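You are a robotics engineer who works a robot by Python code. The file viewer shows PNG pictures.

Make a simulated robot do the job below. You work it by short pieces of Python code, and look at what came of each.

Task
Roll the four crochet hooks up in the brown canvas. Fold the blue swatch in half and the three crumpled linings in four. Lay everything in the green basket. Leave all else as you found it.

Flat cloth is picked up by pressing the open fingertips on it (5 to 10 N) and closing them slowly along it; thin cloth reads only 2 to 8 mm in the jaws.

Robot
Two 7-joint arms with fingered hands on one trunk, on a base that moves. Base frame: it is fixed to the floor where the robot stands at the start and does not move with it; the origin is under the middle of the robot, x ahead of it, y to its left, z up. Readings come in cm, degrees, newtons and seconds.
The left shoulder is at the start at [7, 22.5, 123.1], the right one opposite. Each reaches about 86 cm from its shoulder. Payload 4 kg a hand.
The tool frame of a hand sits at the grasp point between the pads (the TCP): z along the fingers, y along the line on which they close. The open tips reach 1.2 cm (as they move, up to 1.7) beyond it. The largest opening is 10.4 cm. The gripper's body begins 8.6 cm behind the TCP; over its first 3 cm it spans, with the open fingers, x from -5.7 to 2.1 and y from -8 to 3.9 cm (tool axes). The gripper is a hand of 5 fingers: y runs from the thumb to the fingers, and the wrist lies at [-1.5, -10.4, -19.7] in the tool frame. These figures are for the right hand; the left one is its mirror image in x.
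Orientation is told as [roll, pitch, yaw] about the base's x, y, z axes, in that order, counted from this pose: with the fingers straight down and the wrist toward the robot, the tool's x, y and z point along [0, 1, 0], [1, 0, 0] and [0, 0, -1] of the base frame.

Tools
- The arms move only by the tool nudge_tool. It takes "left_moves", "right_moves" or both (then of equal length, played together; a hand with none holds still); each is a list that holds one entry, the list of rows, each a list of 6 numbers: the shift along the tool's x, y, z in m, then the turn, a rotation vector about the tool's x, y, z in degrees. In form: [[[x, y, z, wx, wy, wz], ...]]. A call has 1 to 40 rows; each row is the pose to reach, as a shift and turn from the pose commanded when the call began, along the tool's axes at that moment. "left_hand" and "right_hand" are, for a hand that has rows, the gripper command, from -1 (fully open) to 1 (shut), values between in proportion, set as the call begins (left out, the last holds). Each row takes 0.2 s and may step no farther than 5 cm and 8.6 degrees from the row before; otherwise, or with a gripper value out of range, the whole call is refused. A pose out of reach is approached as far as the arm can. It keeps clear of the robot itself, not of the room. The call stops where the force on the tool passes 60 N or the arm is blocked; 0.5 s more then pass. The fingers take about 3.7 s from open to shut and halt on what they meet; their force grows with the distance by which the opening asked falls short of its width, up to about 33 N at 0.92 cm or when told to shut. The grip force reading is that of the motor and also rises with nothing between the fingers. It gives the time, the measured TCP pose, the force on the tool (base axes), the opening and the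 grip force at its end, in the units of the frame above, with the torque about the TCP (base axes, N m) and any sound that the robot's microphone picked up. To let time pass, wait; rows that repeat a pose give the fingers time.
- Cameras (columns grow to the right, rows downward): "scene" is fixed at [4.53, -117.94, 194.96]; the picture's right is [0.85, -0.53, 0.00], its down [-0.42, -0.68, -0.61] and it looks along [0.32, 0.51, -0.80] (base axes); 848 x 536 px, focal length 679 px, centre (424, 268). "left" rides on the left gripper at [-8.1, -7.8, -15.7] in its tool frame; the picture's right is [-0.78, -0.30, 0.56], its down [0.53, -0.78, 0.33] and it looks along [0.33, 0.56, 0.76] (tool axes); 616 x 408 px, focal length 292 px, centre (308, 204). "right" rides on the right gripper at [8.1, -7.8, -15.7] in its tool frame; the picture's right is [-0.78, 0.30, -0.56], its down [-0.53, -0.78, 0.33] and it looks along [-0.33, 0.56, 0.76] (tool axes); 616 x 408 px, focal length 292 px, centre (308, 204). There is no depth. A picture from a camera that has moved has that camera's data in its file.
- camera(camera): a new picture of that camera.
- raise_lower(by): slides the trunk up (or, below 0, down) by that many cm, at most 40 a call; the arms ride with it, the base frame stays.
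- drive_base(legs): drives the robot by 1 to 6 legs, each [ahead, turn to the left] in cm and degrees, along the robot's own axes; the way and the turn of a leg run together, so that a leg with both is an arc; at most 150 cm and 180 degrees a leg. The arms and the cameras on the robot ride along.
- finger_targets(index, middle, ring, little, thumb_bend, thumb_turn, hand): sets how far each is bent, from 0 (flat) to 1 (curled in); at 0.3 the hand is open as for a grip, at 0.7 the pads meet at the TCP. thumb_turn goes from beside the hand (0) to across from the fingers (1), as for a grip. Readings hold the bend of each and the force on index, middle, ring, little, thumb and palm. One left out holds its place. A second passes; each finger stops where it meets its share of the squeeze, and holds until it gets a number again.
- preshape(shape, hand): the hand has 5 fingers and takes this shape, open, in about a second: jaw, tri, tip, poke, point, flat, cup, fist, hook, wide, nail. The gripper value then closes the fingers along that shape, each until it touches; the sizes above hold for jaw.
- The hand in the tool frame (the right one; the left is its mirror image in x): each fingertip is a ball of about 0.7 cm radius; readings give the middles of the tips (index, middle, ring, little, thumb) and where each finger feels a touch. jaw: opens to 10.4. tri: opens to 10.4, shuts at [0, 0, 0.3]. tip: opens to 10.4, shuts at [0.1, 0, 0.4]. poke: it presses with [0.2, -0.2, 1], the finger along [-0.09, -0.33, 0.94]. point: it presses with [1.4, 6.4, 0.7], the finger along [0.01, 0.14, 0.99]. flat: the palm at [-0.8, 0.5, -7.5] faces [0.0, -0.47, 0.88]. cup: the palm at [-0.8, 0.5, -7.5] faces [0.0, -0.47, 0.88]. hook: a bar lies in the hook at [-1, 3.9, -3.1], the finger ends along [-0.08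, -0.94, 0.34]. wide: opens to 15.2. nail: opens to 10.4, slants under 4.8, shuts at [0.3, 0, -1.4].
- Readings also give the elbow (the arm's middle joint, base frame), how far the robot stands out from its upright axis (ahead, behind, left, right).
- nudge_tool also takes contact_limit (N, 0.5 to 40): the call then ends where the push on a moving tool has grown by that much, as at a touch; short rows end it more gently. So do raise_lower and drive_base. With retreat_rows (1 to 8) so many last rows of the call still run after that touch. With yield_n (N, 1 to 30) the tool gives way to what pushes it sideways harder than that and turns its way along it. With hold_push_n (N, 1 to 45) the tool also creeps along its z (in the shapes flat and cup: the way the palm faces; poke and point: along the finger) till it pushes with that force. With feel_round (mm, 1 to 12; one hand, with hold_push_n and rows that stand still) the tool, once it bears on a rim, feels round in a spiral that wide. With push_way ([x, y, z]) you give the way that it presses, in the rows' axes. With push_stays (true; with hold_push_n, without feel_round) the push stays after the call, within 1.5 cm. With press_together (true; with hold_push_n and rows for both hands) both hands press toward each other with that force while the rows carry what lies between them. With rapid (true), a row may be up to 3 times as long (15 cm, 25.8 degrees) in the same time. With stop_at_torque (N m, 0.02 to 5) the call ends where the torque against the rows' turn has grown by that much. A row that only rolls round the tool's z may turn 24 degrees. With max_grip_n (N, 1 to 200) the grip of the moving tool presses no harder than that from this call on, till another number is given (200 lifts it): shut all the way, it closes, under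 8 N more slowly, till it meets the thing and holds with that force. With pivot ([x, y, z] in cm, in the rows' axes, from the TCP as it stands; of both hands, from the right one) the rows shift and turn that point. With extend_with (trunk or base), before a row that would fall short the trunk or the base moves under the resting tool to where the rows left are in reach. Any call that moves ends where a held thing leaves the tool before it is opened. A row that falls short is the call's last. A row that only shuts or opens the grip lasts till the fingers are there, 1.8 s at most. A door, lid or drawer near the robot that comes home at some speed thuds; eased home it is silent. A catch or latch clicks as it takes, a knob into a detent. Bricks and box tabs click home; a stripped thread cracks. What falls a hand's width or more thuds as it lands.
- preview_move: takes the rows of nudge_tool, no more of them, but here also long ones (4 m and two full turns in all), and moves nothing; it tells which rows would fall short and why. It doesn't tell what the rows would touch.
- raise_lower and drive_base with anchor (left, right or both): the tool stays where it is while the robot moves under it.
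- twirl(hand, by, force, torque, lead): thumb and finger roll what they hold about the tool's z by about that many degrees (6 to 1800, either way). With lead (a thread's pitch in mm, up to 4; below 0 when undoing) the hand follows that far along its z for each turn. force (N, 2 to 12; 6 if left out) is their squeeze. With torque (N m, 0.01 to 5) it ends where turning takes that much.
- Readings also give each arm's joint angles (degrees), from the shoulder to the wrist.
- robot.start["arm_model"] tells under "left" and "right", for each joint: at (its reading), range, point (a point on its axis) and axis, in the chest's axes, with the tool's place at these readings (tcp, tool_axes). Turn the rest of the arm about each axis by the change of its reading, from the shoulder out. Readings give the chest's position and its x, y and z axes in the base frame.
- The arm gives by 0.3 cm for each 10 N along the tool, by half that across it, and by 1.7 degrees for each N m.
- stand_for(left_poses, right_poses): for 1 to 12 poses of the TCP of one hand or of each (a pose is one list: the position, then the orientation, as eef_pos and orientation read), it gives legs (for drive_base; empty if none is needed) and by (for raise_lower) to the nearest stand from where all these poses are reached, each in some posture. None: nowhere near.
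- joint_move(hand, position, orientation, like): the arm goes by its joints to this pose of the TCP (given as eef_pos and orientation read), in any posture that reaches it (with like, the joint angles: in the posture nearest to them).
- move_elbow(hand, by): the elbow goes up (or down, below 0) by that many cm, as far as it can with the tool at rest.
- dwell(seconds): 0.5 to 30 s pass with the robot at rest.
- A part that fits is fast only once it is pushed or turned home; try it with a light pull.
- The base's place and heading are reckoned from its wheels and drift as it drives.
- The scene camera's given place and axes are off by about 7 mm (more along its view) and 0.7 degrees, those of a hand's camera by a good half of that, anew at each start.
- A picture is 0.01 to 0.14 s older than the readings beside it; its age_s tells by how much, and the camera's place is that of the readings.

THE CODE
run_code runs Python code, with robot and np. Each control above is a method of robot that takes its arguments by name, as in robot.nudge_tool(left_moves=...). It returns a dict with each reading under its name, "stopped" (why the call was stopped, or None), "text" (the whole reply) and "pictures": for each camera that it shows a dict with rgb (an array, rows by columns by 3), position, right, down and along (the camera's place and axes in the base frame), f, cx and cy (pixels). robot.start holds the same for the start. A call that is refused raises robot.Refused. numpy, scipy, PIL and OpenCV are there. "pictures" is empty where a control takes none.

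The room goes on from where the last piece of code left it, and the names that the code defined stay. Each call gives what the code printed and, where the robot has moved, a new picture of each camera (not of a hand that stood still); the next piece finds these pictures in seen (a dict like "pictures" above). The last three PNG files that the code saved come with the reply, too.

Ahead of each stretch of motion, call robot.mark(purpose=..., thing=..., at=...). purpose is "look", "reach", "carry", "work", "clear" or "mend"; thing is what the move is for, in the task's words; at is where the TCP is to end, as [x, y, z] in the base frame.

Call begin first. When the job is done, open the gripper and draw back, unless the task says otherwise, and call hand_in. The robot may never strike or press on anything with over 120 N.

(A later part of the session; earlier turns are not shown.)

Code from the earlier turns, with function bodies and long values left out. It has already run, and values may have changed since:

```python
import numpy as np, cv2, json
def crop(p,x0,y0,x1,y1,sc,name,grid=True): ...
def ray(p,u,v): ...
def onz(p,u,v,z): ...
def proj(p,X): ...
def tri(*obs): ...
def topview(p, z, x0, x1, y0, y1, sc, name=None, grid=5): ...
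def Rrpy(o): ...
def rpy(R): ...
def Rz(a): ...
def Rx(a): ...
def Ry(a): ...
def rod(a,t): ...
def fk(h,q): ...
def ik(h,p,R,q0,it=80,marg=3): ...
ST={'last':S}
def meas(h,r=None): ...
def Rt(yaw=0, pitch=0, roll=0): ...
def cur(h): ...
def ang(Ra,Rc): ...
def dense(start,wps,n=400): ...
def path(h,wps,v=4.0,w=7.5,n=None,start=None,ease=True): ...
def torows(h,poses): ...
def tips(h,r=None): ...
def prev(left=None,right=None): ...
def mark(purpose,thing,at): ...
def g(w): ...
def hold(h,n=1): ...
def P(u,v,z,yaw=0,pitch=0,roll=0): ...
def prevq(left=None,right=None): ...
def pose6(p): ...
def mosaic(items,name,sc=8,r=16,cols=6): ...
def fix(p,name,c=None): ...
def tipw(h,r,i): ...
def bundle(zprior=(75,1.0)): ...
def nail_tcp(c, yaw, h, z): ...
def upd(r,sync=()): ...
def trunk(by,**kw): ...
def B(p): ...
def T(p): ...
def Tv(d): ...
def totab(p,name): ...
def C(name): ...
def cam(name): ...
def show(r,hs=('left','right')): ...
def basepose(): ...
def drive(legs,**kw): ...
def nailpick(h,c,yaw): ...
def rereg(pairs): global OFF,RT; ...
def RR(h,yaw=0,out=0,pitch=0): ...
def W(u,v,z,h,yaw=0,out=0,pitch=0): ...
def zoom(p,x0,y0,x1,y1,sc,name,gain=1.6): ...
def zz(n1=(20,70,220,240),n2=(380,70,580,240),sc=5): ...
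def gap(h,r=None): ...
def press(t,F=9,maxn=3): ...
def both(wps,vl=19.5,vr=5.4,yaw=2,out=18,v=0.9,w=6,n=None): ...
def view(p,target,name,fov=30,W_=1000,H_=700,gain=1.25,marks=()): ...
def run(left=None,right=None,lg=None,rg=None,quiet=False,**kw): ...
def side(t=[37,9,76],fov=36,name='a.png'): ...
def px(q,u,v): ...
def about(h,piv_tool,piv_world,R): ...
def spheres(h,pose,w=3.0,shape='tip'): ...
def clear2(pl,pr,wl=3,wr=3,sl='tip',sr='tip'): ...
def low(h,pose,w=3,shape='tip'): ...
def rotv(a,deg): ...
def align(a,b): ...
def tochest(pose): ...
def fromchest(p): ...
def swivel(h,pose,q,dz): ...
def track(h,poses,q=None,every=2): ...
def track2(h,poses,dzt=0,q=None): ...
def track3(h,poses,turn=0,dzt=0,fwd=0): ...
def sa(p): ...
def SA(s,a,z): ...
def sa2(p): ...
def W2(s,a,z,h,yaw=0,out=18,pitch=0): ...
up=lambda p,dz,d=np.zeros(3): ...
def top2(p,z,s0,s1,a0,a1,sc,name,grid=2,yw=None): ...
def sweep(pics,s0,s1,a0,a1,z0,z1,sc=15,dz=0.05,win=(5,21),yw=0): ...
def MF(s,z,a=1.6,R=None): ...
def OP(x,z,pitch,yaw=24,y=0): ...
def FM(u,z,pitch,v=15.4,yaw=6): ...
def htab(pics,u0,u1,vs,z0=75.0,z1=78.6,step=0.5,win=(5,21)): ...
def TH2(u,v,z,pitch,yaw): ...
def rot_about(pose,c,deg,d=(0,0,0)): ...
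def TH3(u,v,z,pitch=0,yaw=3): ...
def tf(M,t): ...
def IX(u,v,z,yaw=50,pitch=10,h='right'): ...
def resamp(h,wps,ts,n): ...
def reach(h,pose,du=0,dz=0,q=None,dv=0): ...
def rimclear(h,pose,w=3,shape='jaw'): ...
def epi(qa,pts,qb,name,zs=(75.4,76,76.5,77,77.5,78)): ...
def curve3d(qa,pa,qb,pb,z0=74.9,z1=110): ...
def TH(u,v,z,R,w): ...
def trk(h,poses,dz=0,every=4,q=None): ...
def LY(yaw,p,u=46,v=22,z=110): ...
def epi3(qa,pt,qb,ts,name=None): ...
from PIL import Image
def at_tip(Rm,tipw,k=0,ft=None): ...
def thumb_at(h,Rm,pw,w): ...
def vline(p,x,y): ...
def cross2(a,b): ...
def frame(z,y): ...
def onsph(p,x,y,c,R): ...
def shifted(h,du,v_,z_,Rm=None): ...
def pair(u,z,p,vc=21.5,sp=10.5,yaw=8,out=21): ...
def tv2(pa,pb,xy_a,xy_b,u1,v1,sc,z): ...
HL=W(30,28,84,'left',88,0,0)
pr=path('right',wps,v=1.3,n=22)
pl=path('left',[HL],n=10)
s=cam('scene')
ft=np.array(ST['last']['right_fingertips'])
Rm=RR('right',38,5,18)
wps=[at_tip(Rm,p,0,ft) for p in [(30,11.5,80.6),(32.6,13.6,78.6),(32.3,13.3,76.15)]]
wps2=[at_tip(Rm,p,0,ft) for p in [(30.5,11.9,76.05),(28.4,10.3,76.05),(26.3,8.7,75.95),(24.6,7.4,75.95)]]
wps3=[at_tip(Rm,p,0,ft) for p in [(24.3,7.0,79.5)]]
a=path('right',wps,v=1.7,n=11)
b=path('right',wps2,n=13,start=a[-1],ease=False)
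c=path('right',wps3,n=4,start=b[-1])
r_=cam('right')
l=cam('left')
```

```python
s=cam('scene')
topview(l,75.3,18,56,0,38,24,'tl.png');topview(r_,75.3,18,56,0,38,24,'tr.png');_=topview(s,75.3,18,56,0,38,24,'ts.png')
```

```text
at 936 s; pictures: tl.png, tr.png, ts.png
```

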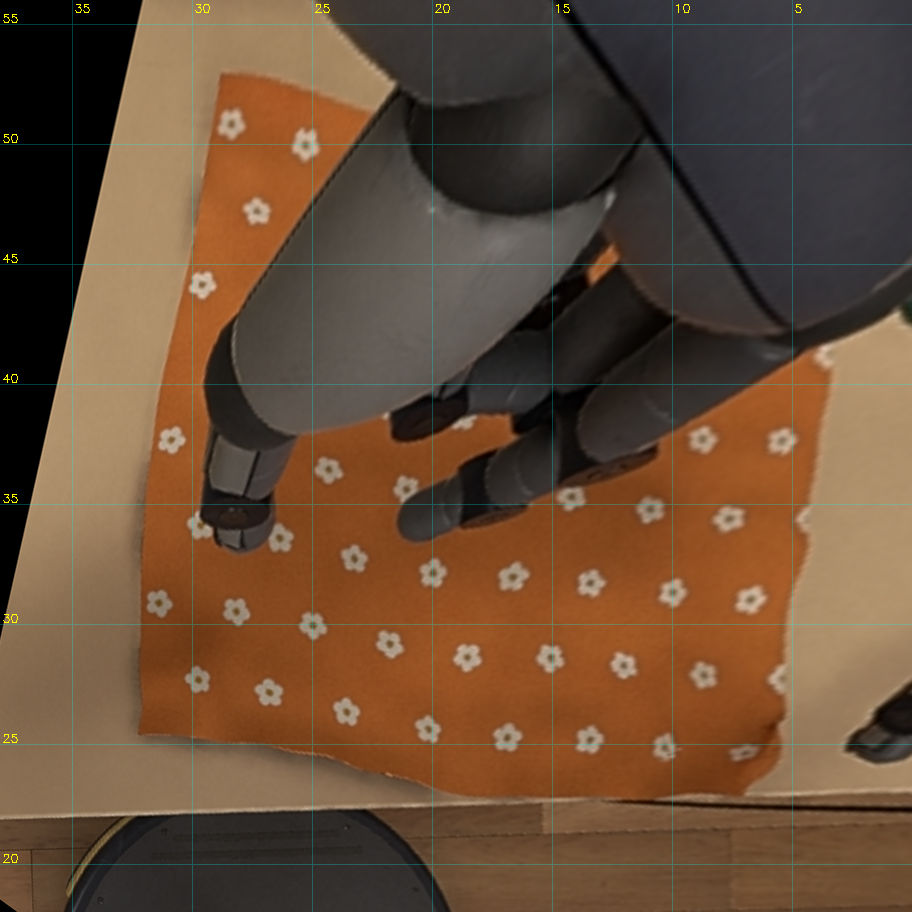

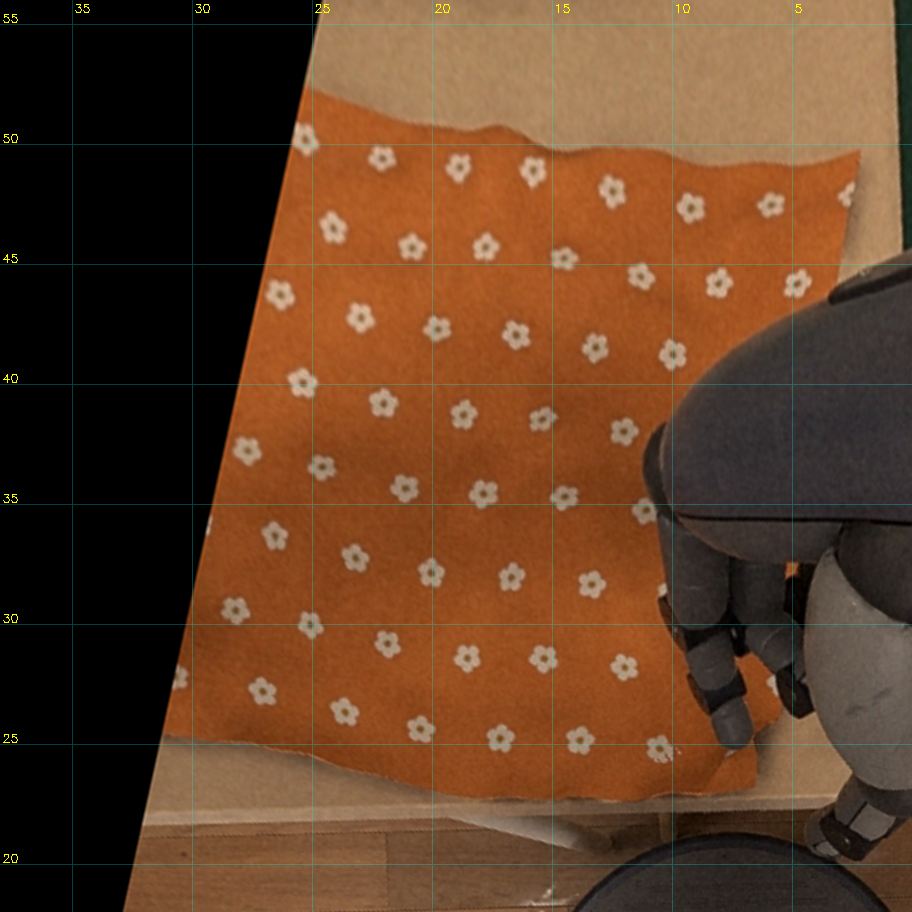

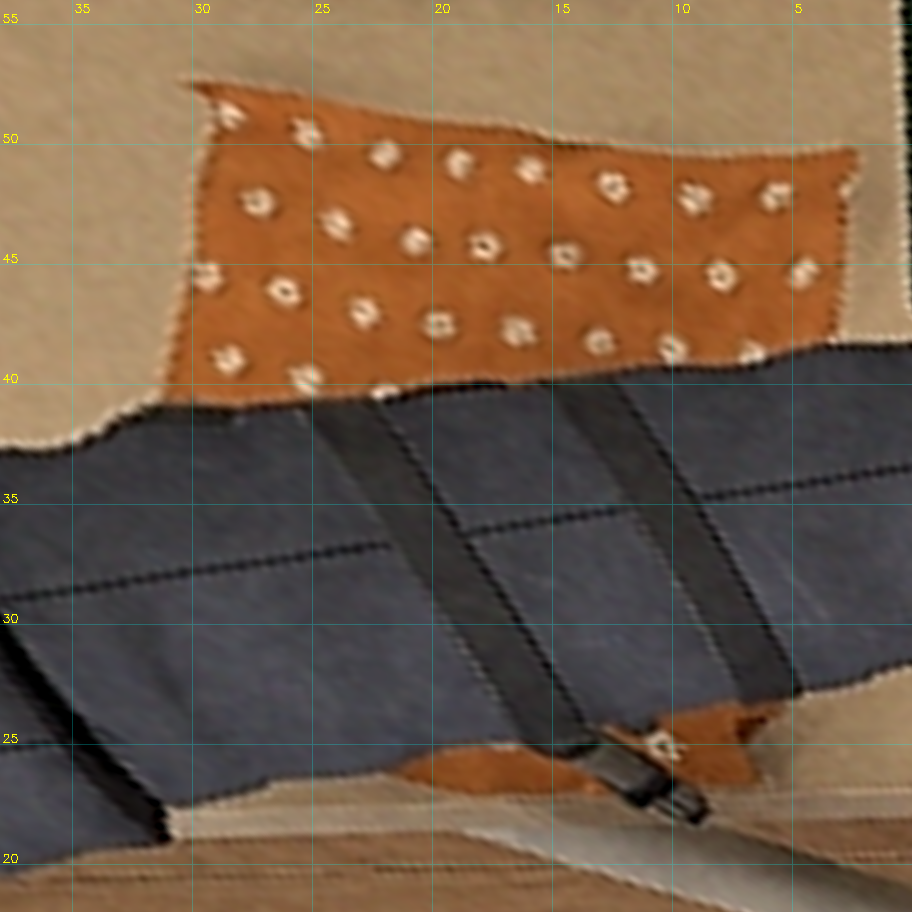

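```python
PL=W(26.4,19.8,76.4,'left',97,0,0);PR=W(47.5,17.15,76.4,'right',83,0,0)
pl=path('left',[up(PL,4,np.array([0,2,0])),up(PL,1.0)],n=20);pr=path('right',[W(35,8,85,'right',60,6,6),up(PR,5,np.array([-1,-2,0])),up(PR,1.0)],n=20)
print([clear2(a,b,3.4,3.4)[0] for a,b in zip(pl,pr)][::2]);trk('left',pl,every=10);trk('right',pr,every=10)
mark('reach','orange lining: middle line for the first fold',PR[0])
r=run(left=pl,right=pr,lg=g(3.5),rg=g(3.5))
r_=cam('right');l=cam('left')
topview(l,75.3,18,56,0,38,24,'tl.png');_=topview(r_,75.3,18,56,0,38,24,'tr.png')
```

```text
[14.2, 12.3, 11.0, 10.1, 9.6, 10.0, 11.2, 12.3, 11.5, 9.6]
0 [ 52  69 -91 129  78 -39 -37] err 0.0 elb(chest) [18. 53. -8.] wr [ 31.  27. -19.]
10 [ 48  60 -93 130  66 -41 -31] err 0.0 elb(chest) [ 20.  50. -12.] wr [ 29.  22. -22.]
19 [ 45  52 -95 123  61 -40 -29] err 0.0 elb(chest) [ 22.  47. -16.] wr [ 29.  18. -26.]
0 [ 37  48 -93 137  23 -63  63] err 0.0 elb(chest) [ 21. -46. -19.] wr [ 22. -15. -22.]
10 [ 62  40 -93 116  59 -44  17] err 0.0 elb(chest) [ 30. -42. -13.] wr [ 38. -13. -19.]
19 [ 62  20 -97  84  77 -36 -20] err 0.0 elb(chest) [ 35. -32. -15.] wr [ 47.  -5. -26.]
t 939.9 stopped: None chest z 122.97
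  left uvz [26.48 19.81 77.29] rpy [  0.1   0.4 -96.7] F [0.6 1.4 0.5] w 3.37 gf 0.0 ff [0.0, 0.0, 0.1, 0.1, 0.1, 0.0]
    idx [26.24 17.32 76.86] thb [26.74 22.37 77.03] mid [27.3 20.1 82. ] q [44, 52, -94, 123, 60, -40, -29] elb [ 22.  58. 107.]
  right uvz [47.47 17.23 77.29] rpy [ 0.1  0.2 82.8] F [-0.5  0.3  1.2] w 3.59 gf 0.1 ff [0.1, 0.0, 0.0, 0.0, 0.1, 0.0]
    idx [47.8  19.56 76.85] thb [47.15 14.74 77.01] mid [48.4 16.7 82.1] q [62, 20, -98, 83, 77, -35, -19] elb [ 37. -20. 108.]
  | stops so far: 1
at 940 s; pictures: scene, right, left, tl.png, tr.png
```

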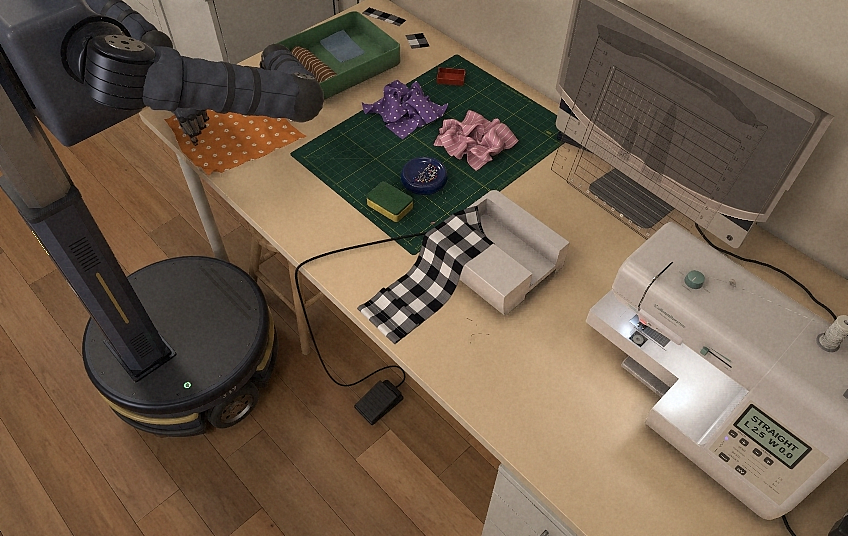

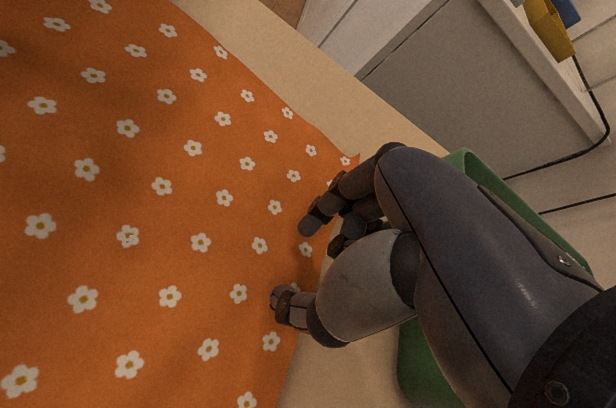

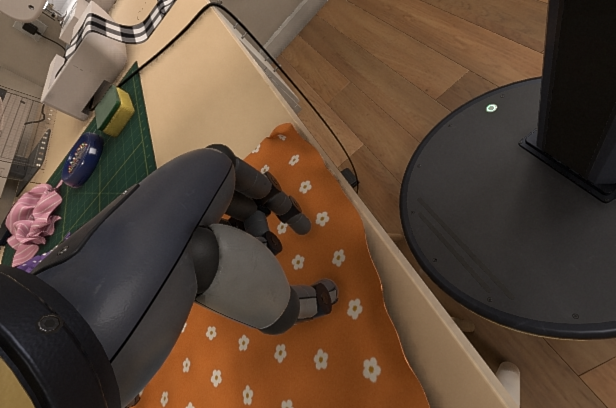

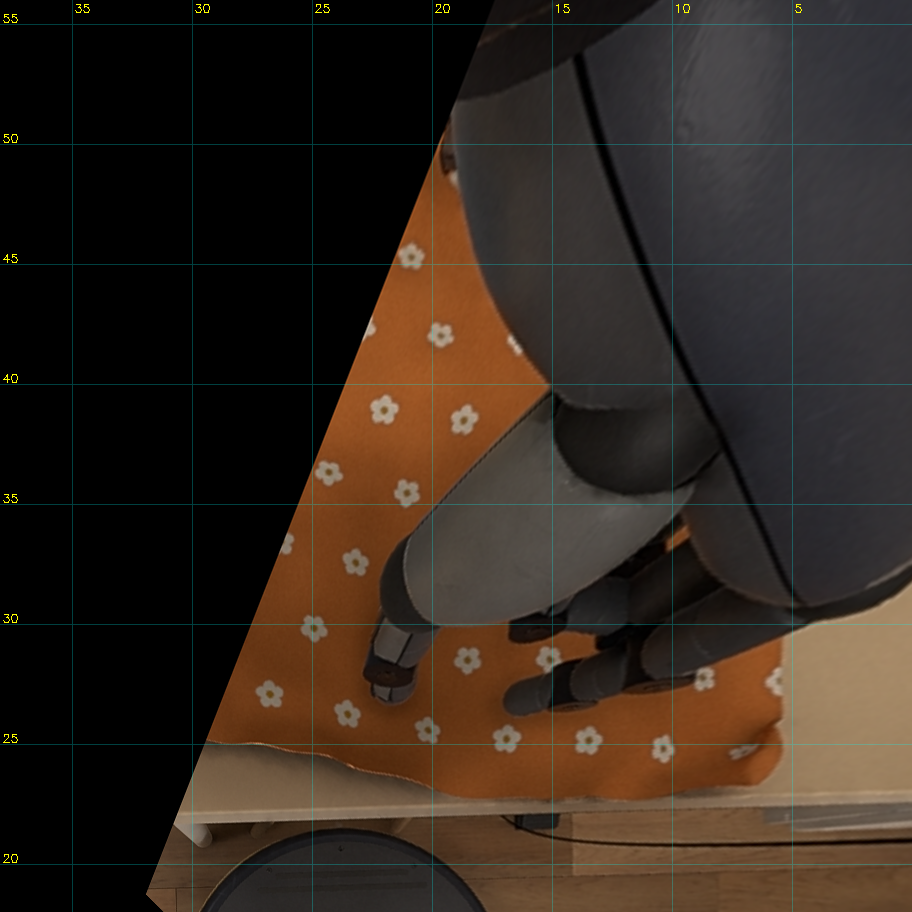

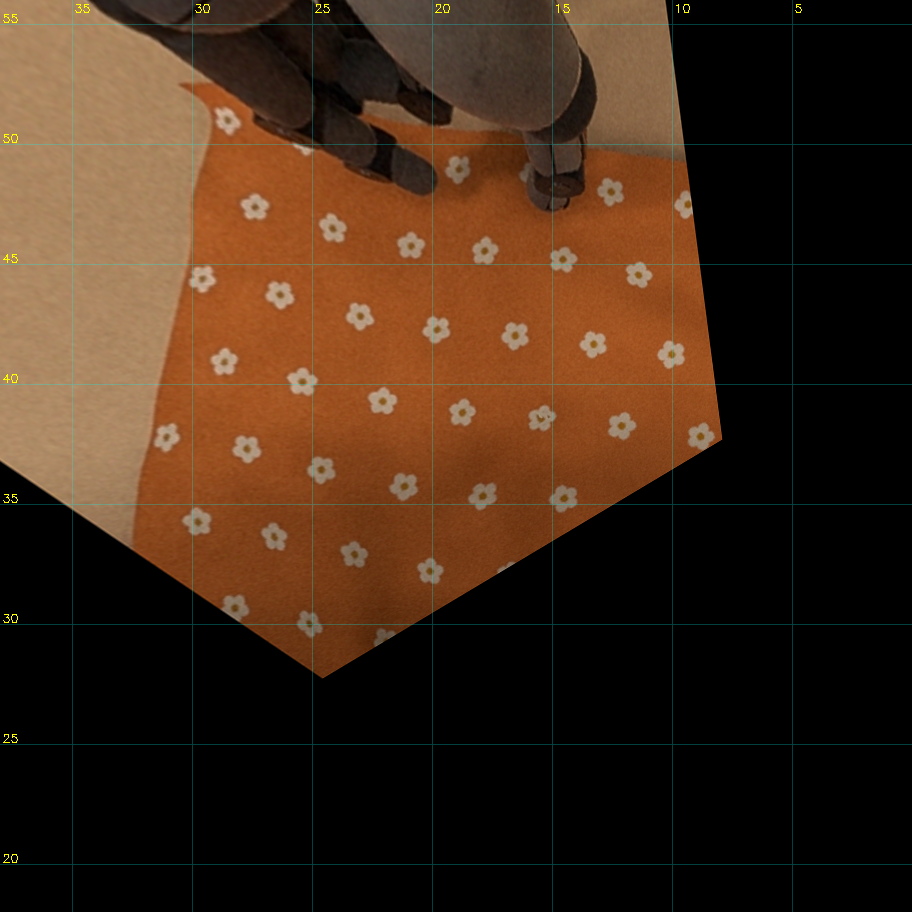

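```python
PL=W(26.4,20.0,76.4,'left',97,0,0);PR=W(47.5,17.35,76.4,'right',83,0,0)
mark('work','orange lining: first fold',(42,12,77))
r=press({'left':PL,'right':PR},8)
r=run(left=hold('left',13),right=hold('right',13),lg=1,rg=1,hold_push_n=7,max_grip_n=7.9)
L=cur('left');Rr=cur('right');sp=np.linalg.norm(L[0][:2]-Rr[0][:2]);print(sp)
wl=[L,up(L,4,np.array([0.3,0.5,0])),W(29.3,24,87,'left',93,0,0),W(31.2,27.5,91,'left',90,0,0)]
wr=[Rr,up(Rr,4,np.array([0.3,0.5,0])),W(29.3+sp-0.05,22.8,87,'right',87,0,0),W(31.2+sp,27.5,91,'right',90,0,0)]
ts=[0,0.28,0.68,1]
pl=[L,L]+resamp('left',wl,ts,16);pr=[Rr,Rr]+resamp('right',wr,ts,16)
r=run(left=pl,right=pr,lg=1,rg=1,max_grip_n=15)
print(r['left_fingertips'],r['right_fingertips'])
s=cam('scene');r_=cam('right');l=cam('left');_=view(s,(42,27,84),'sv.png',fov=20);_=view(l,(36,27,84),'vl.png',fov=70,W_=900,H_=700);_=view(r_,(46,27,84),'vr.png',fov=70,W_=900,H_=700)
```

```text
t 942.1 stopped: None chest z 122.97
  left uvz [26.46 19.92 76.23] rpy [  0.1  -0.1 -97.1] F [-0.   1.9  6.1] w 3.7 gf 5.2 ff [0.0, 0.0, 0.0, 0.0, 0.1, 0.0]
    idx [26.21 17.52 75.93] thb [26.93 22.5  76.05] mid [27.3 20.2 81. ] q [43, 51, -95, 121, 61, -39, -31] elb [ 22.  58. 107.]
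  right uvz [47.45 17.52 76.25] rpy [-0.1  0.  82.9] F [-0.6 -0.5  8.6] w 3.39 gf 4.5 ff [2.0, 0.1, 0.0, 0.0, 0.0, 0.1]
    idx [47.71 19.81 75.78] thb [47.14 15.03 75.96] mid [48.4 16.9 81.1] q [61, 19, -98, 81, 77, -34, -20] elb [ 36. -20. 107.]
  | right_touch: [[0.25, 2.46, 1.26], -, -, -, -] | stops so far: 1
t 945.1 stopped: None chest z 122.97
  left uvz [26.4  19.96 76.16] rpy [  0.1   0.2 -97.1] F [-0.5  2.6  7.2] w 0.64 gf 7.7 ff [0.1, 0.0, 0.1, 0.0, 0.0, 0.0]
    idx [26.12 19.39 75.85] thb [26.37 20.86 76.  ] mid [27.2 20.1 82. ] q [43, 51, -95, 121, 61, -39, -31] elb [ 21.  58. 107.]
  right uvz [47.42 17.45 76.1 ] rpy [ 0.   0.1 82.8] F [-0.2 -0.9  6.6] w 1.14 gf 8.2 ff [0.0, 0.0, 0.1, 0.0, 0.0, 0.0]
    idx [47.35 18.19 75.88] thb [47.32 16.72 75.96] mid [48.3 17.1 82. ] q [61, 19, -98, 81, 77, -34, -21] elb [ 36. -20. 107.]
  | stops so far: 1
21.265147743859696
t 949.2 stopped: None chest z 122.81
  left uvz [31.27 27.51 90.97] rpy [  0.2   0.1 -90.1] F [1.1 0.5 0.2] w 0.37 gf 15.1 ff [0.0, 0.0, 0.0, 0.1, 0.1, 0.1]
    idx [31.06 26.9  90.66] thb [31.21 28.33 90.72] mid [32.  27.7 96.8] q [58, 71, -83, 134, 88, -49, -37] elb [ 17.  64. 116.]
  right uvz [52.42 27.6  90.79] rpy [-0.2  0.  89.8] F [ 0.8 -0.3  1.2] w 0.9 gf 14.9 ff [0.0, 0.0, 0.1, 0.0, 0.0, 0.0]
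    idx [52.32 28.3  90.57] thb [52.44 26.88 90.74] mid [53.3 27.4 96.7] q [74, 3, -88, 69, 92, -51, -29] elb [ 40. -11. 114.]
  | stops so far: 1
[[-0.21, 0.61, 0.31], [0.79, -0.22, -5.86], [2.59, -0.44, -6.46], [3.73, -0.53, -7.04], [-0.06, -0.82, 0.25]] [[0.1, 0.7, 0.22], [-0.88, -0.21, -5.9], [-2.44, -0.41, -6.61], [-3.69, -0.63, -7.09], [-0.02, -0.72, 0.05]]
at 950 s; pictures: scene, right, left, sv.png, vl.png, vr.png
```

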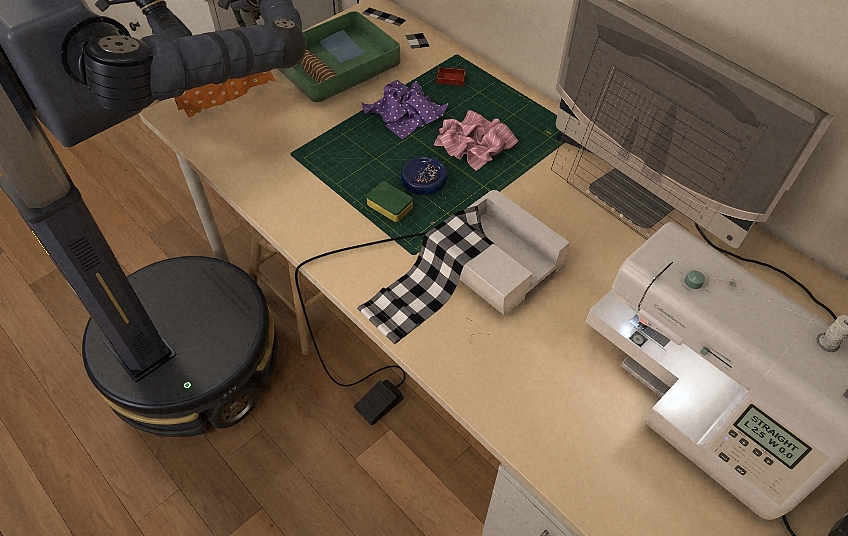

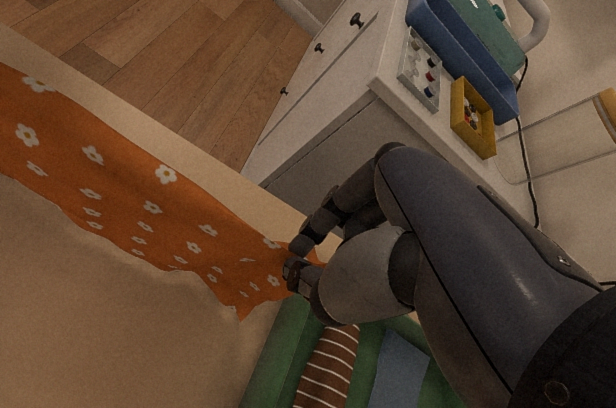

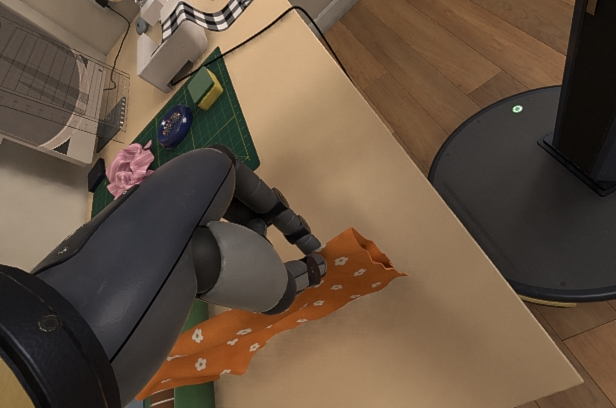

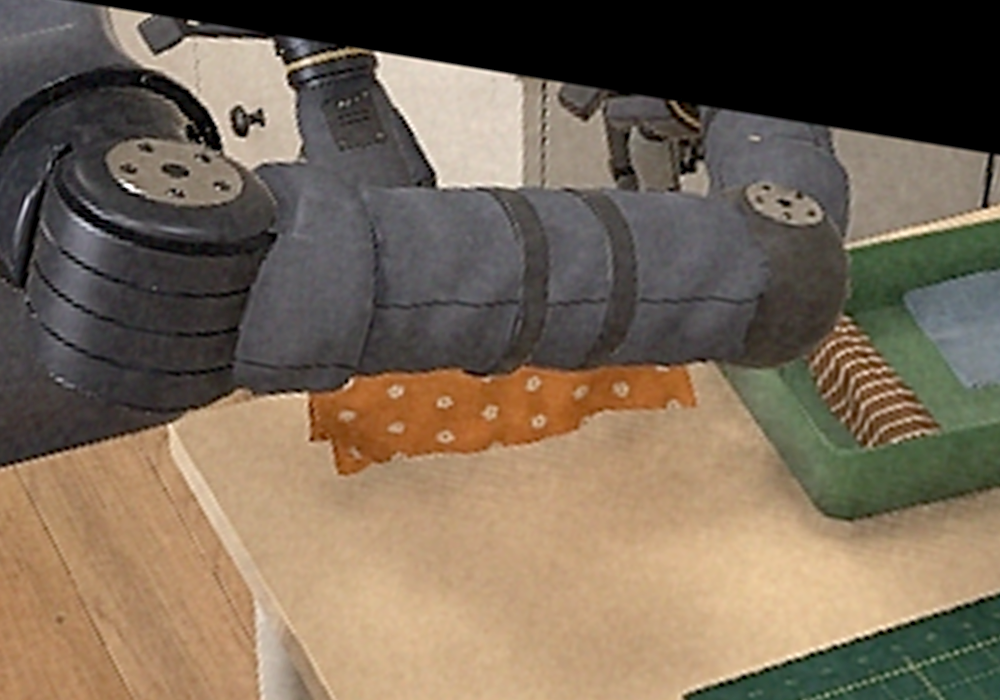

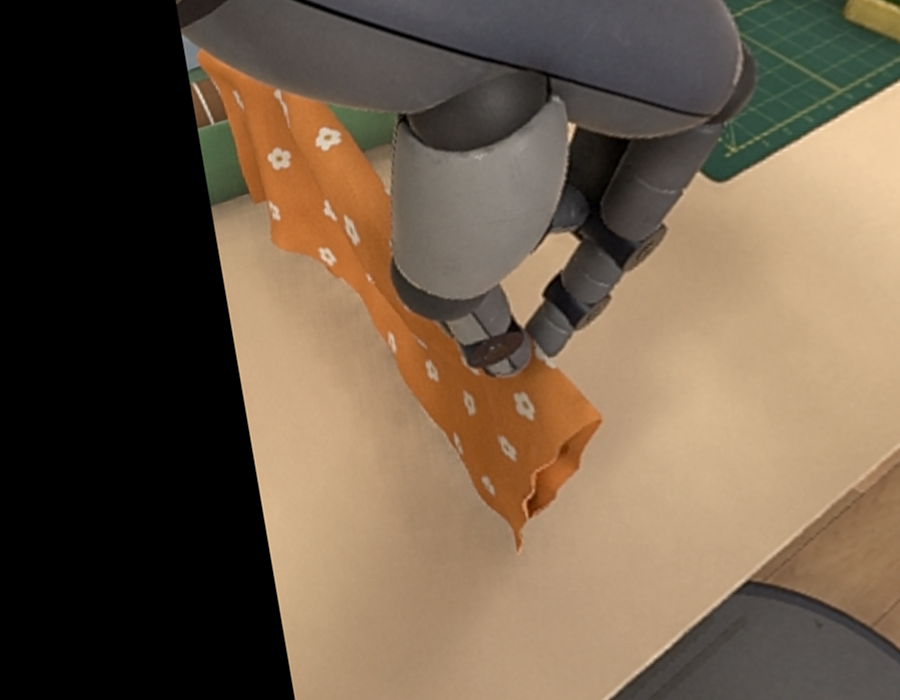

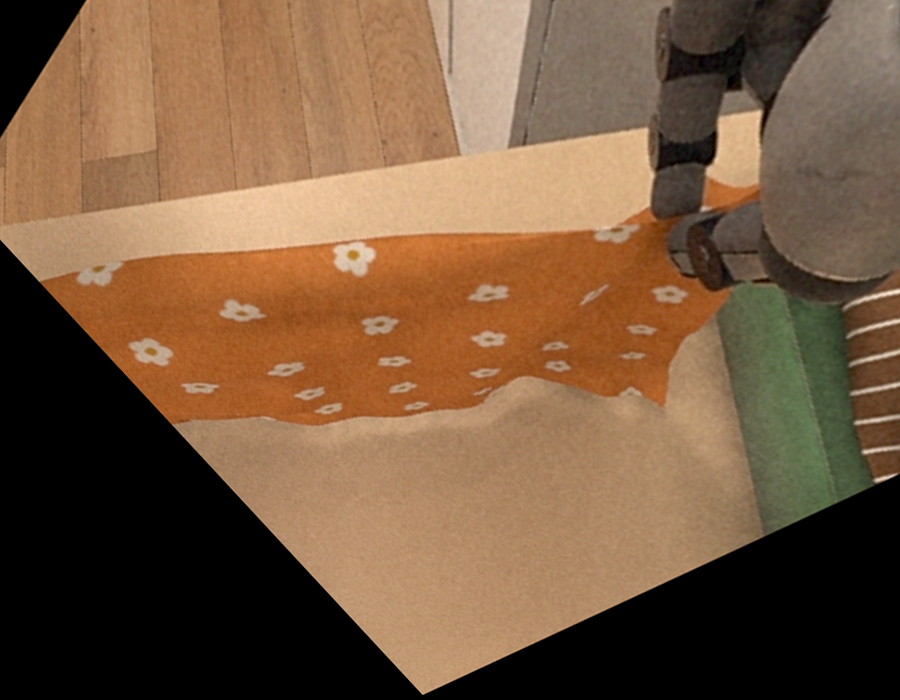

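```python
K=[(26,88.8),(21.5,84.2),(16.5,79.8),(12.8,77.2),(11.5,76.7)];ts=[0,0.16,0.44,0.72,0.92,1]
wl=[cur('left')]+[W(31.2,v,z,'left',90,0,0) for v,z in K];wr=[cur('right')]+[W(31.2+sp,v,z,'right',90,0,0) for v,z in K]
pl=resamp('left',wl,ts,20);pr=resamp('right',wr,ts,20)
print(min(rimclear('right',p,3.4,'tip') for p in pr))
r=run(left=pl,right=pr)
L=cur('left');Rr=cur('right')
HL=W(39,31,86,'left',35,14,0);HR=W(44,9,86,'right',30,16,0)
mark('reach','orange lining: middle of the strip for the second fold',HL[0])
pl=hold('left',4)+path('left',[up(L,3.5),W(33,22,84,'left',68,5,0),HL],n=20);pr=hold('right',4)+path('right',[up(Rr,3.5),W(50.5,8,84,'right',68,5,0),HR],n=20)
print([clear2(a,b,4,4)[0] for a,b in zip(pl,pr)][::2])
r=run(left=pl,right=pr,lg=g(4),rg=g(4))
r_=cam('right');l=cam('left')
topview(l,75.4,24,60,4,34,28,'tl.png');_=topview(r_,75.4,24,60,4,34,28,'tr.png')
```

```text
1.0
t 956.9 stopped: None chest z 122.85
  left uvz [31.28 11.47 76.67] rpy [  0.1   0.2 -90.2] F [1.3 2.6 0.7] w 0.37 gf 15.1 ff [0.0, 0.0, 0.0, 0.0, 0.0, 0.1]
    idx [31.07 10.87 76.36] thb [31.22 12.29 76.42] mid [32.1 11.7 82.5] q [44, 36, -90, 113, 53, -45, -15] elb [ 26.  52. 103.]
  right uvz [52.52 11.43 76.73] rpy [-0.2 -0.1 89.8] F [0.3 1.3 1.4] w 0.9 gf 14.8 ff [0.1, 0.0, 0.1, 0.0, 0.0, 0.0]
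    idx [52.42 12.13 76.51] thb [52.54 10.71 76.68] mid [53.4 11.2 82.6] q [59, 23, -89, 72, 95, -44, -52] elb [ 36. -22. 107.]
  | stops so far: 1
[9.2, 9.2, 9.3, 9.2, 10.1, 12.6, 14.0, 15.4, 15.7, 15.9, 16.4, 17.0]
t 963.1 stopped: None chest z 122.82
  left uvz [39.05 30.99 86.03] rpy [-13.7  -0.1 -35. ] F [1.  2.5 0.4] w 4.14 gf 0.1 ff [0.1, 0.0, 0.1, 0.1, 0.0, 0.1]
    idx [41.2  29.28 85.67] thb [36.63 32.64 85.66] mid [39.8 32.9 90.5] q [41, 72, -73, 124, 61, -35, 22] elb [ 15.  64. 114.]
  right uvz [43.98  8.96 86.06] rpy [16.  -0.1 30. ] F [ 0.5  0.1 -0.5] w 3.81 gf 0.0 ff [0.1, 0.0, 0.1, 0.0, 0.0, 0.0]
    idx [46.18 10.45 85.77] thb [41.49  7.62 85.75] mid [44.7  6.9 90.3] q [52, 43, -82, 118, 36, -52, 60] elb [ 29. -32. 107.]
  | stops so far: 1
at 963 s; pictures: scene, right, left, tl.png, tr.png
```

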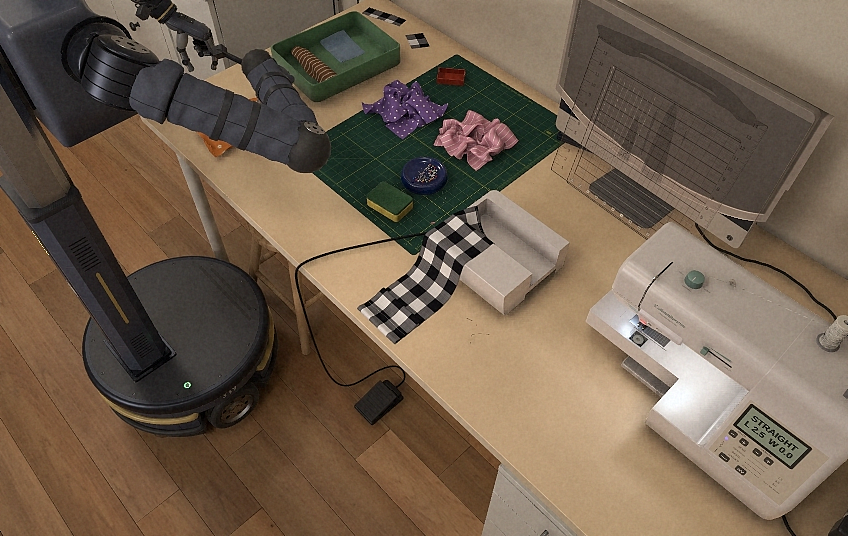

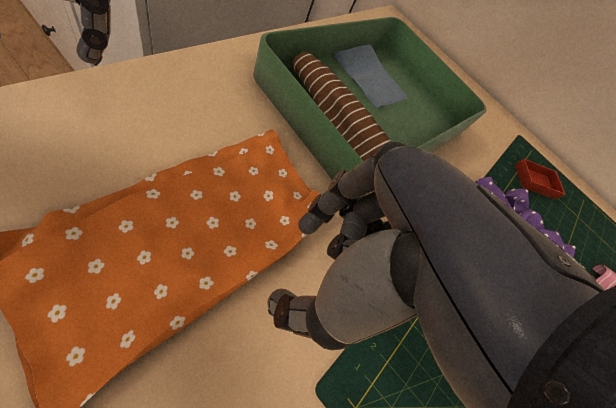

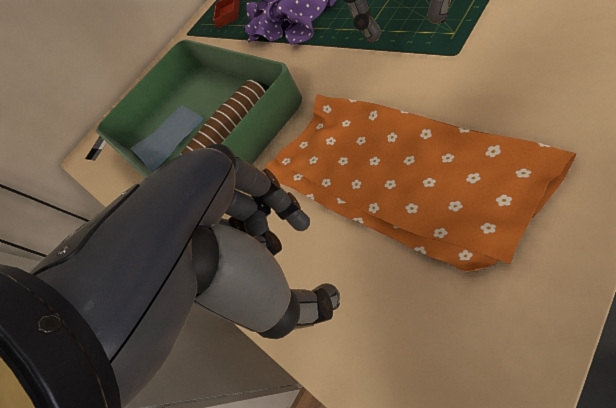

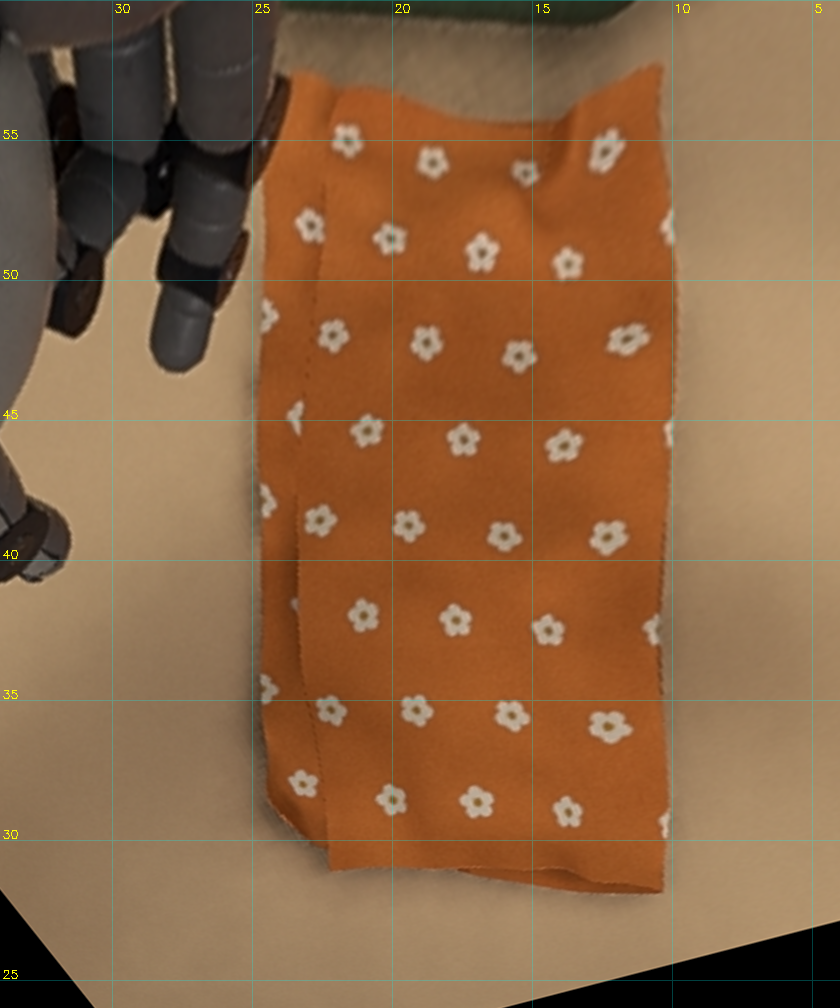

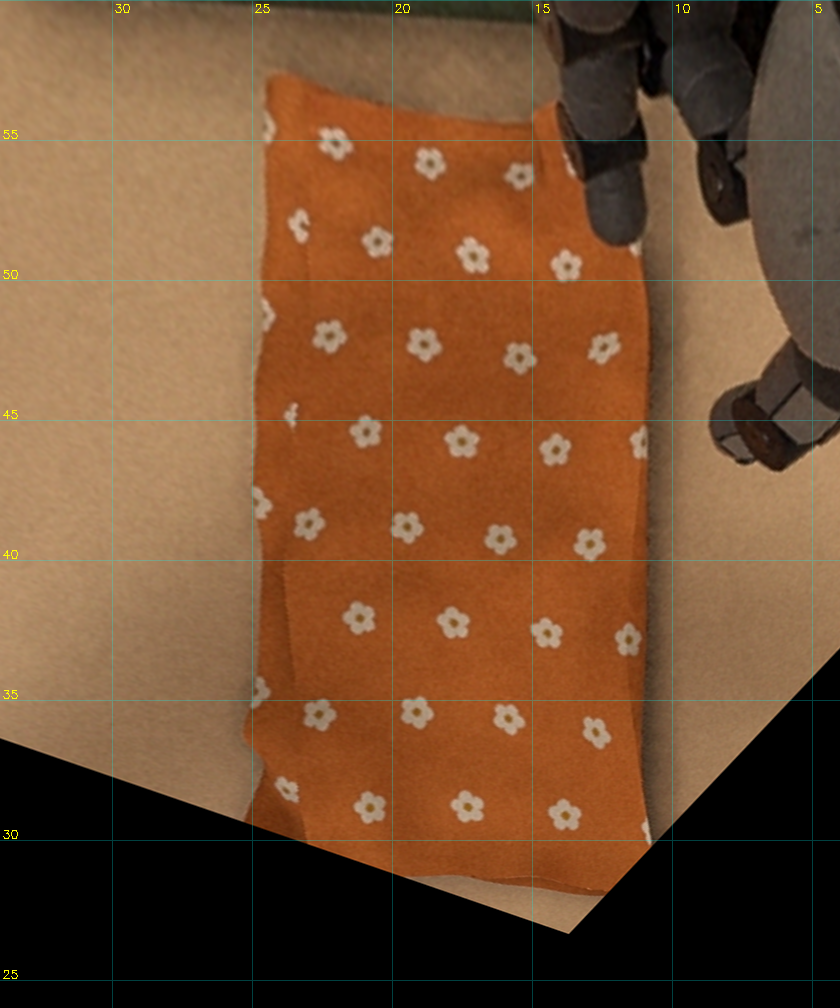

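```python
def mid_at(h,Rm,u,v,z):
    ft=np.array(ST['last'][h+'_fingertips']);m=(ft[0]+ft[4])/2
    p=np.array([u,v,0.])-Rm@m;p[2]=z;return (p,Rm)
PL=mid_at('left',RR('left',0,20,0),42.9,24.2,76.35);PR=mid_at('right',RR('right',3,19,0),42.3,12.3,76.4)
print(PL[0],PR[0],clear2(PL,PR,4,4),reach('left',PL),reach('right',PR))
pl=path('left',[up(PL,4,np.array([-0.5,1.5,0])),up(PL,0.8)],n=14);pr=path('right',[up(PR,4.5,np.array([0,-1,0])),up(PR,1.8)],n=14)
print([clear2(a,b,4,4)[0] for a,b in zip(pl,pr)][::2])
r=run(left=pl,right=pr)
r_=cam('right');l=cam('left')
def mk(p,z,file,u0,u1,v0,v1,sc,hs=('left','right')):
    topview(p,z,u0,u1,v0,v1,sc,file,grid=2);im=np.array(Image.open(file))
    for h in hs:
        for t in tips(h)[[0,4]]:cv2.circle(im,(int((v1-t[1])*sc),int((u1-t[0])*sc)),int(0.3*sc),(0,255,0),1)
    Image.fromarray(im).save(file)
mk(l,75.3,'tl.png',35,51,9,29,48);mk(r_,75.3,'tr.png',35,51,9,29,48)
```

```text
[42.995      24.34406304 76.35      ] [42.39822116 12.14548773 76.4       ] (1.7, [34.0, 22.0, 95.0]) ([19, 48, -62, 114, 10, -47, 77], 0.0, [15.0, 46.0, -22.0]) ([31, 30, -79, 110, 1, -63, 90], 0.0, [23.0, -37.0, -25.0])
[17.0, 16.6, 13.7, 10.7, 7.5, 4.3, 2.1]
t 966.4 stopped: None chest z 122.86
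  left uvz [43.01 24.32 77.17] rpy [-19.9  -0.2   0. ] F [1.2 0.9 0. ] w 4.14 gf 0.0 ff [0.0, 0.0, 0.0, 0.0, 0.0, 0.0]
    idx [45.75 24.11 76.83] thb [40.08 24.24 76.8 ] mid [42.6 26.8 81.4] q [21, 50, -64, 116, 10, -48, 78] elb [ 15.  58. 102.]
  right uvz [42.39 12.07 78.25] rpy [18.9  0.2  2.9] F [-0.9 -1.4 -1.4] w 3.81 gf 0.1 ff [0.0, 0.1, 0.1, 0.0, 0.0, 0.0]
    idx [45.02 12.42 77.95] thb [39.56 12.03 77.96] mid [42.1  9.7 82.4] q [34, 31, -80, 113, 4, -66, 92] elb [ 26. -26.  99.]
  | stops so far: 1
at 966 s; pictures: scene, right, left, tl.png, tr.png
```

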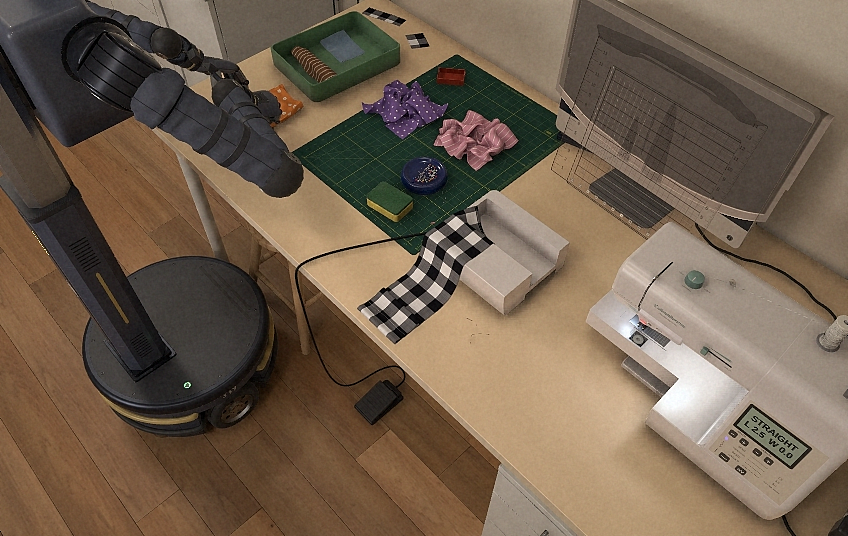

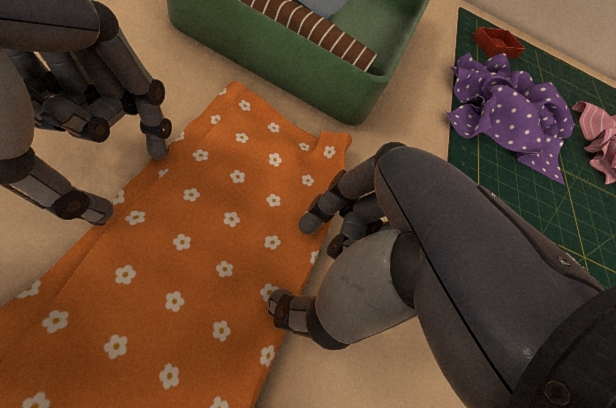

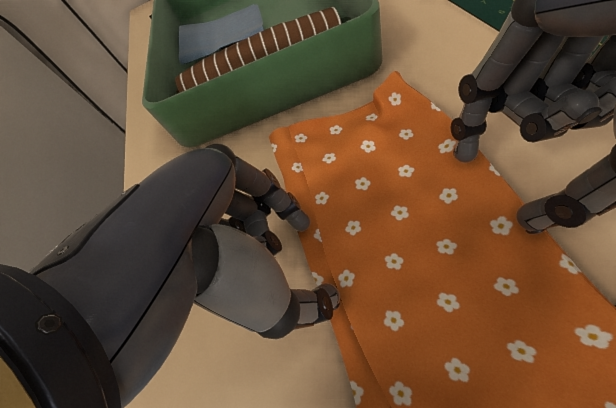

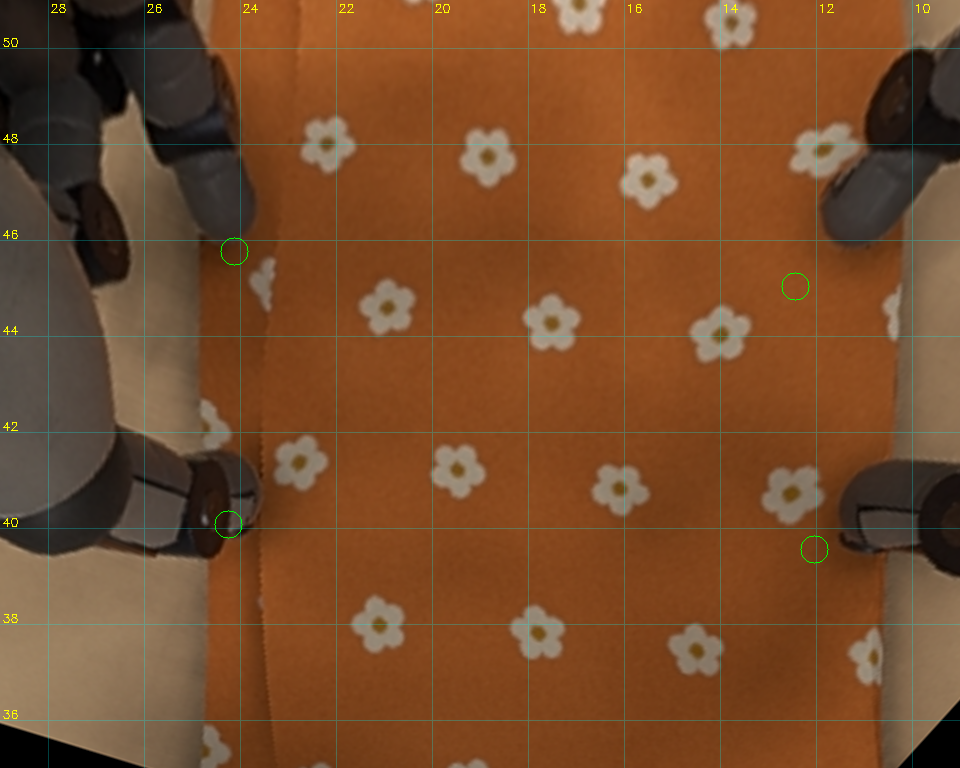

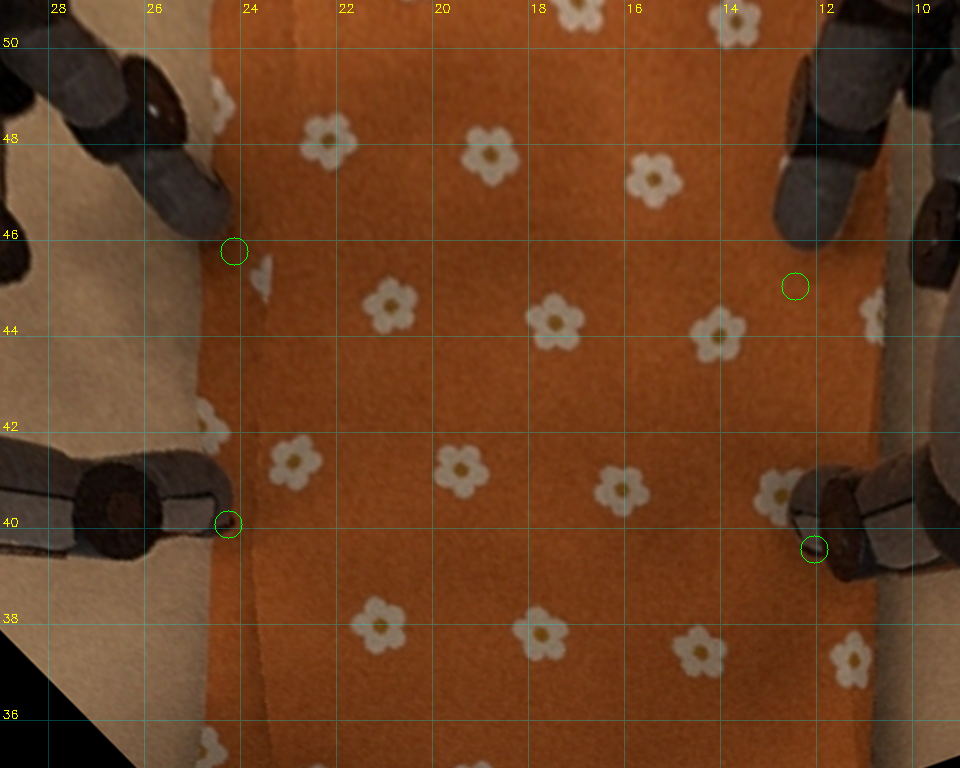

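```python
PR=(PR[0]+[0,-0.2,0],PR[1])
mark('work','orange lining: second fold',(43,18,82))
r=run(left=path('left',[PL],n=3),right=path('right',[PR],n=3),quiet=True)
r=press({'left':PL,'right':PR},8)
r=run(left=hold('left',15),right=hold('right',15),lg=1,rg=1,hold_push_n=7,max_grip_n=7.9)
L=cur('left');Rr=cur('right')
r=run(left=[L,L]+path('left',[up(L,5)],n=6),right=[Rr,Rr]+path('right',[up(Rr,5)],n=6),lg=1,rg=1,max_grip_n=16)
print(r['left_fingertips'],r['right_fingertips'])
r_=cam('right');l=cam('left');_=view(l,(42,20,78),'vl.png',fov=65,W_=900,H_=700);_=view(r_,(42,20,78),'vr.png',fov=65,W_=900,H_=700)
```

```text
t 968.8 stopped: None chest z 122.85
  left uvz [43.03 24.25 76.26] rpy [-19.9   0.   -0.1] F [0.2 3.1 6.6] w 4.16 gf 0.1 ff [0.0, 0.1, 0.0, 0.0, 5.5, 0.1]
    idx [45.76 24.03 75.91] thb [40.25 24.14 76.02] mid [42.6 26.7 80.4] q [21, 49, -64, 114, 10, -47, 78] elb [ 15.  57. 102.]
  right uvz [42.38 12.09 76.29] rpy [19.1 -0.3  2.9] F [ 1.9 -1.9  5.8] w 4.03 gf 0.1 ff [0.1, 0.0, 0.0, 0.1, 0.6, 0.0]
    idx [45.02 12.44 76.02] thb [39.55 12.05 75.97] mid [42.   9.7 80.4] q [32, 30, -80, 110, 1, -63, 92] elb [ 25. -26.  98.]
  | left_touch: [-, -, -, -, [0.65, -2.98, 1.08]] | right_touch: [-, -, -, -, [-0.51, -3.04, 1.16]] | stops so far: 1
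t 974.3 stopped: None chest z 122.86
  left uvz [42.95 24.18 76.32] rpy [-20.   -0.2  -0.1] F [-1.1  1.6  7. ] w 0.0 gf 7.9 ff [0.0, 0.0, 0.1, 0.0, 5.6, 0.0]
    idx [42.99 23.74 76.12] thb [41.76 23.97 75.99] mid [42.7 27.  81.6] q [20, 49, -64, 114, 10, -47, 78] elb [ 15.  57. 102.]
  right uvz [42.27 12.21 76.31] rpy [19.2 -0.2  3. ] F [-0.9 -1.   6.5] w 0.0 gf 7.7 ff [0.0, 0.0, 0.0, 0.0, 1.9, 0.1]
    idx [42.99 12.53 75.96] thb [41.45 12.38 76.01] mid [42.2  9.5 81.6] q [32, 30, -80, 110, 1, -63, 92] elb [ 25. -26.  98.]
  | left_touch: [-, -, -, -, [0.42, -1.5, 1.18]] | right_touch: [-, -, -, -, [-0.48, -1.1, 1.23]] | stops so far: 1
t 976.5 stopped: None chest z 122.86
  left uvz [43.06 24.2  80.93] rpy [-19.9  -0.2   0. ] F [ 0.5  0.3 -0.6] w 0.0 gf 7.2 ff [0.0, 0.0, 0.0, 0.0, 0.0, 0.0]
    idx [43.25 23.86 80.69] thb [41.98 23.88 80.61] mid [42.8 27.  86.2] q [23, 51, -62, 121, 15, -53, 77] elb [ 16.  58. 103.]
  right uvz [42.37 12.15 80.79] rpy [18.9  0.   2.9] F [-0.5 -0.3 -1.6] w 0.0 gf 7.0 ff [0.0, 0.1, 0.0, 0.0, 0.1, 0.1]
    idx [43.09 12.46 80.43] thb [41.55 12.32 80.49] mid [42.3  9.5 86.1] q [35, 31, -78, 116, 6, -70, 90] elb [ 26. -27.  99.]
  | stops so far: 1
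[[-0.24, 0.19, 0.34], [0.86, -0.19, -5.96], [2.48, -0.46, -6.46], [3.72, -0.48, -7.02], [-0.19, -1.08, 0.41]] [[0.15, 0.73, 0.43], [-0.82, -0.18, -5.91], [-2.45, -0.41, -6.62], [-3.7, -0.64, -7.13], [0.11, -0.81, 0.35]]
at 977 s; pictures: scene, right, left, vl.png, vr.png
```

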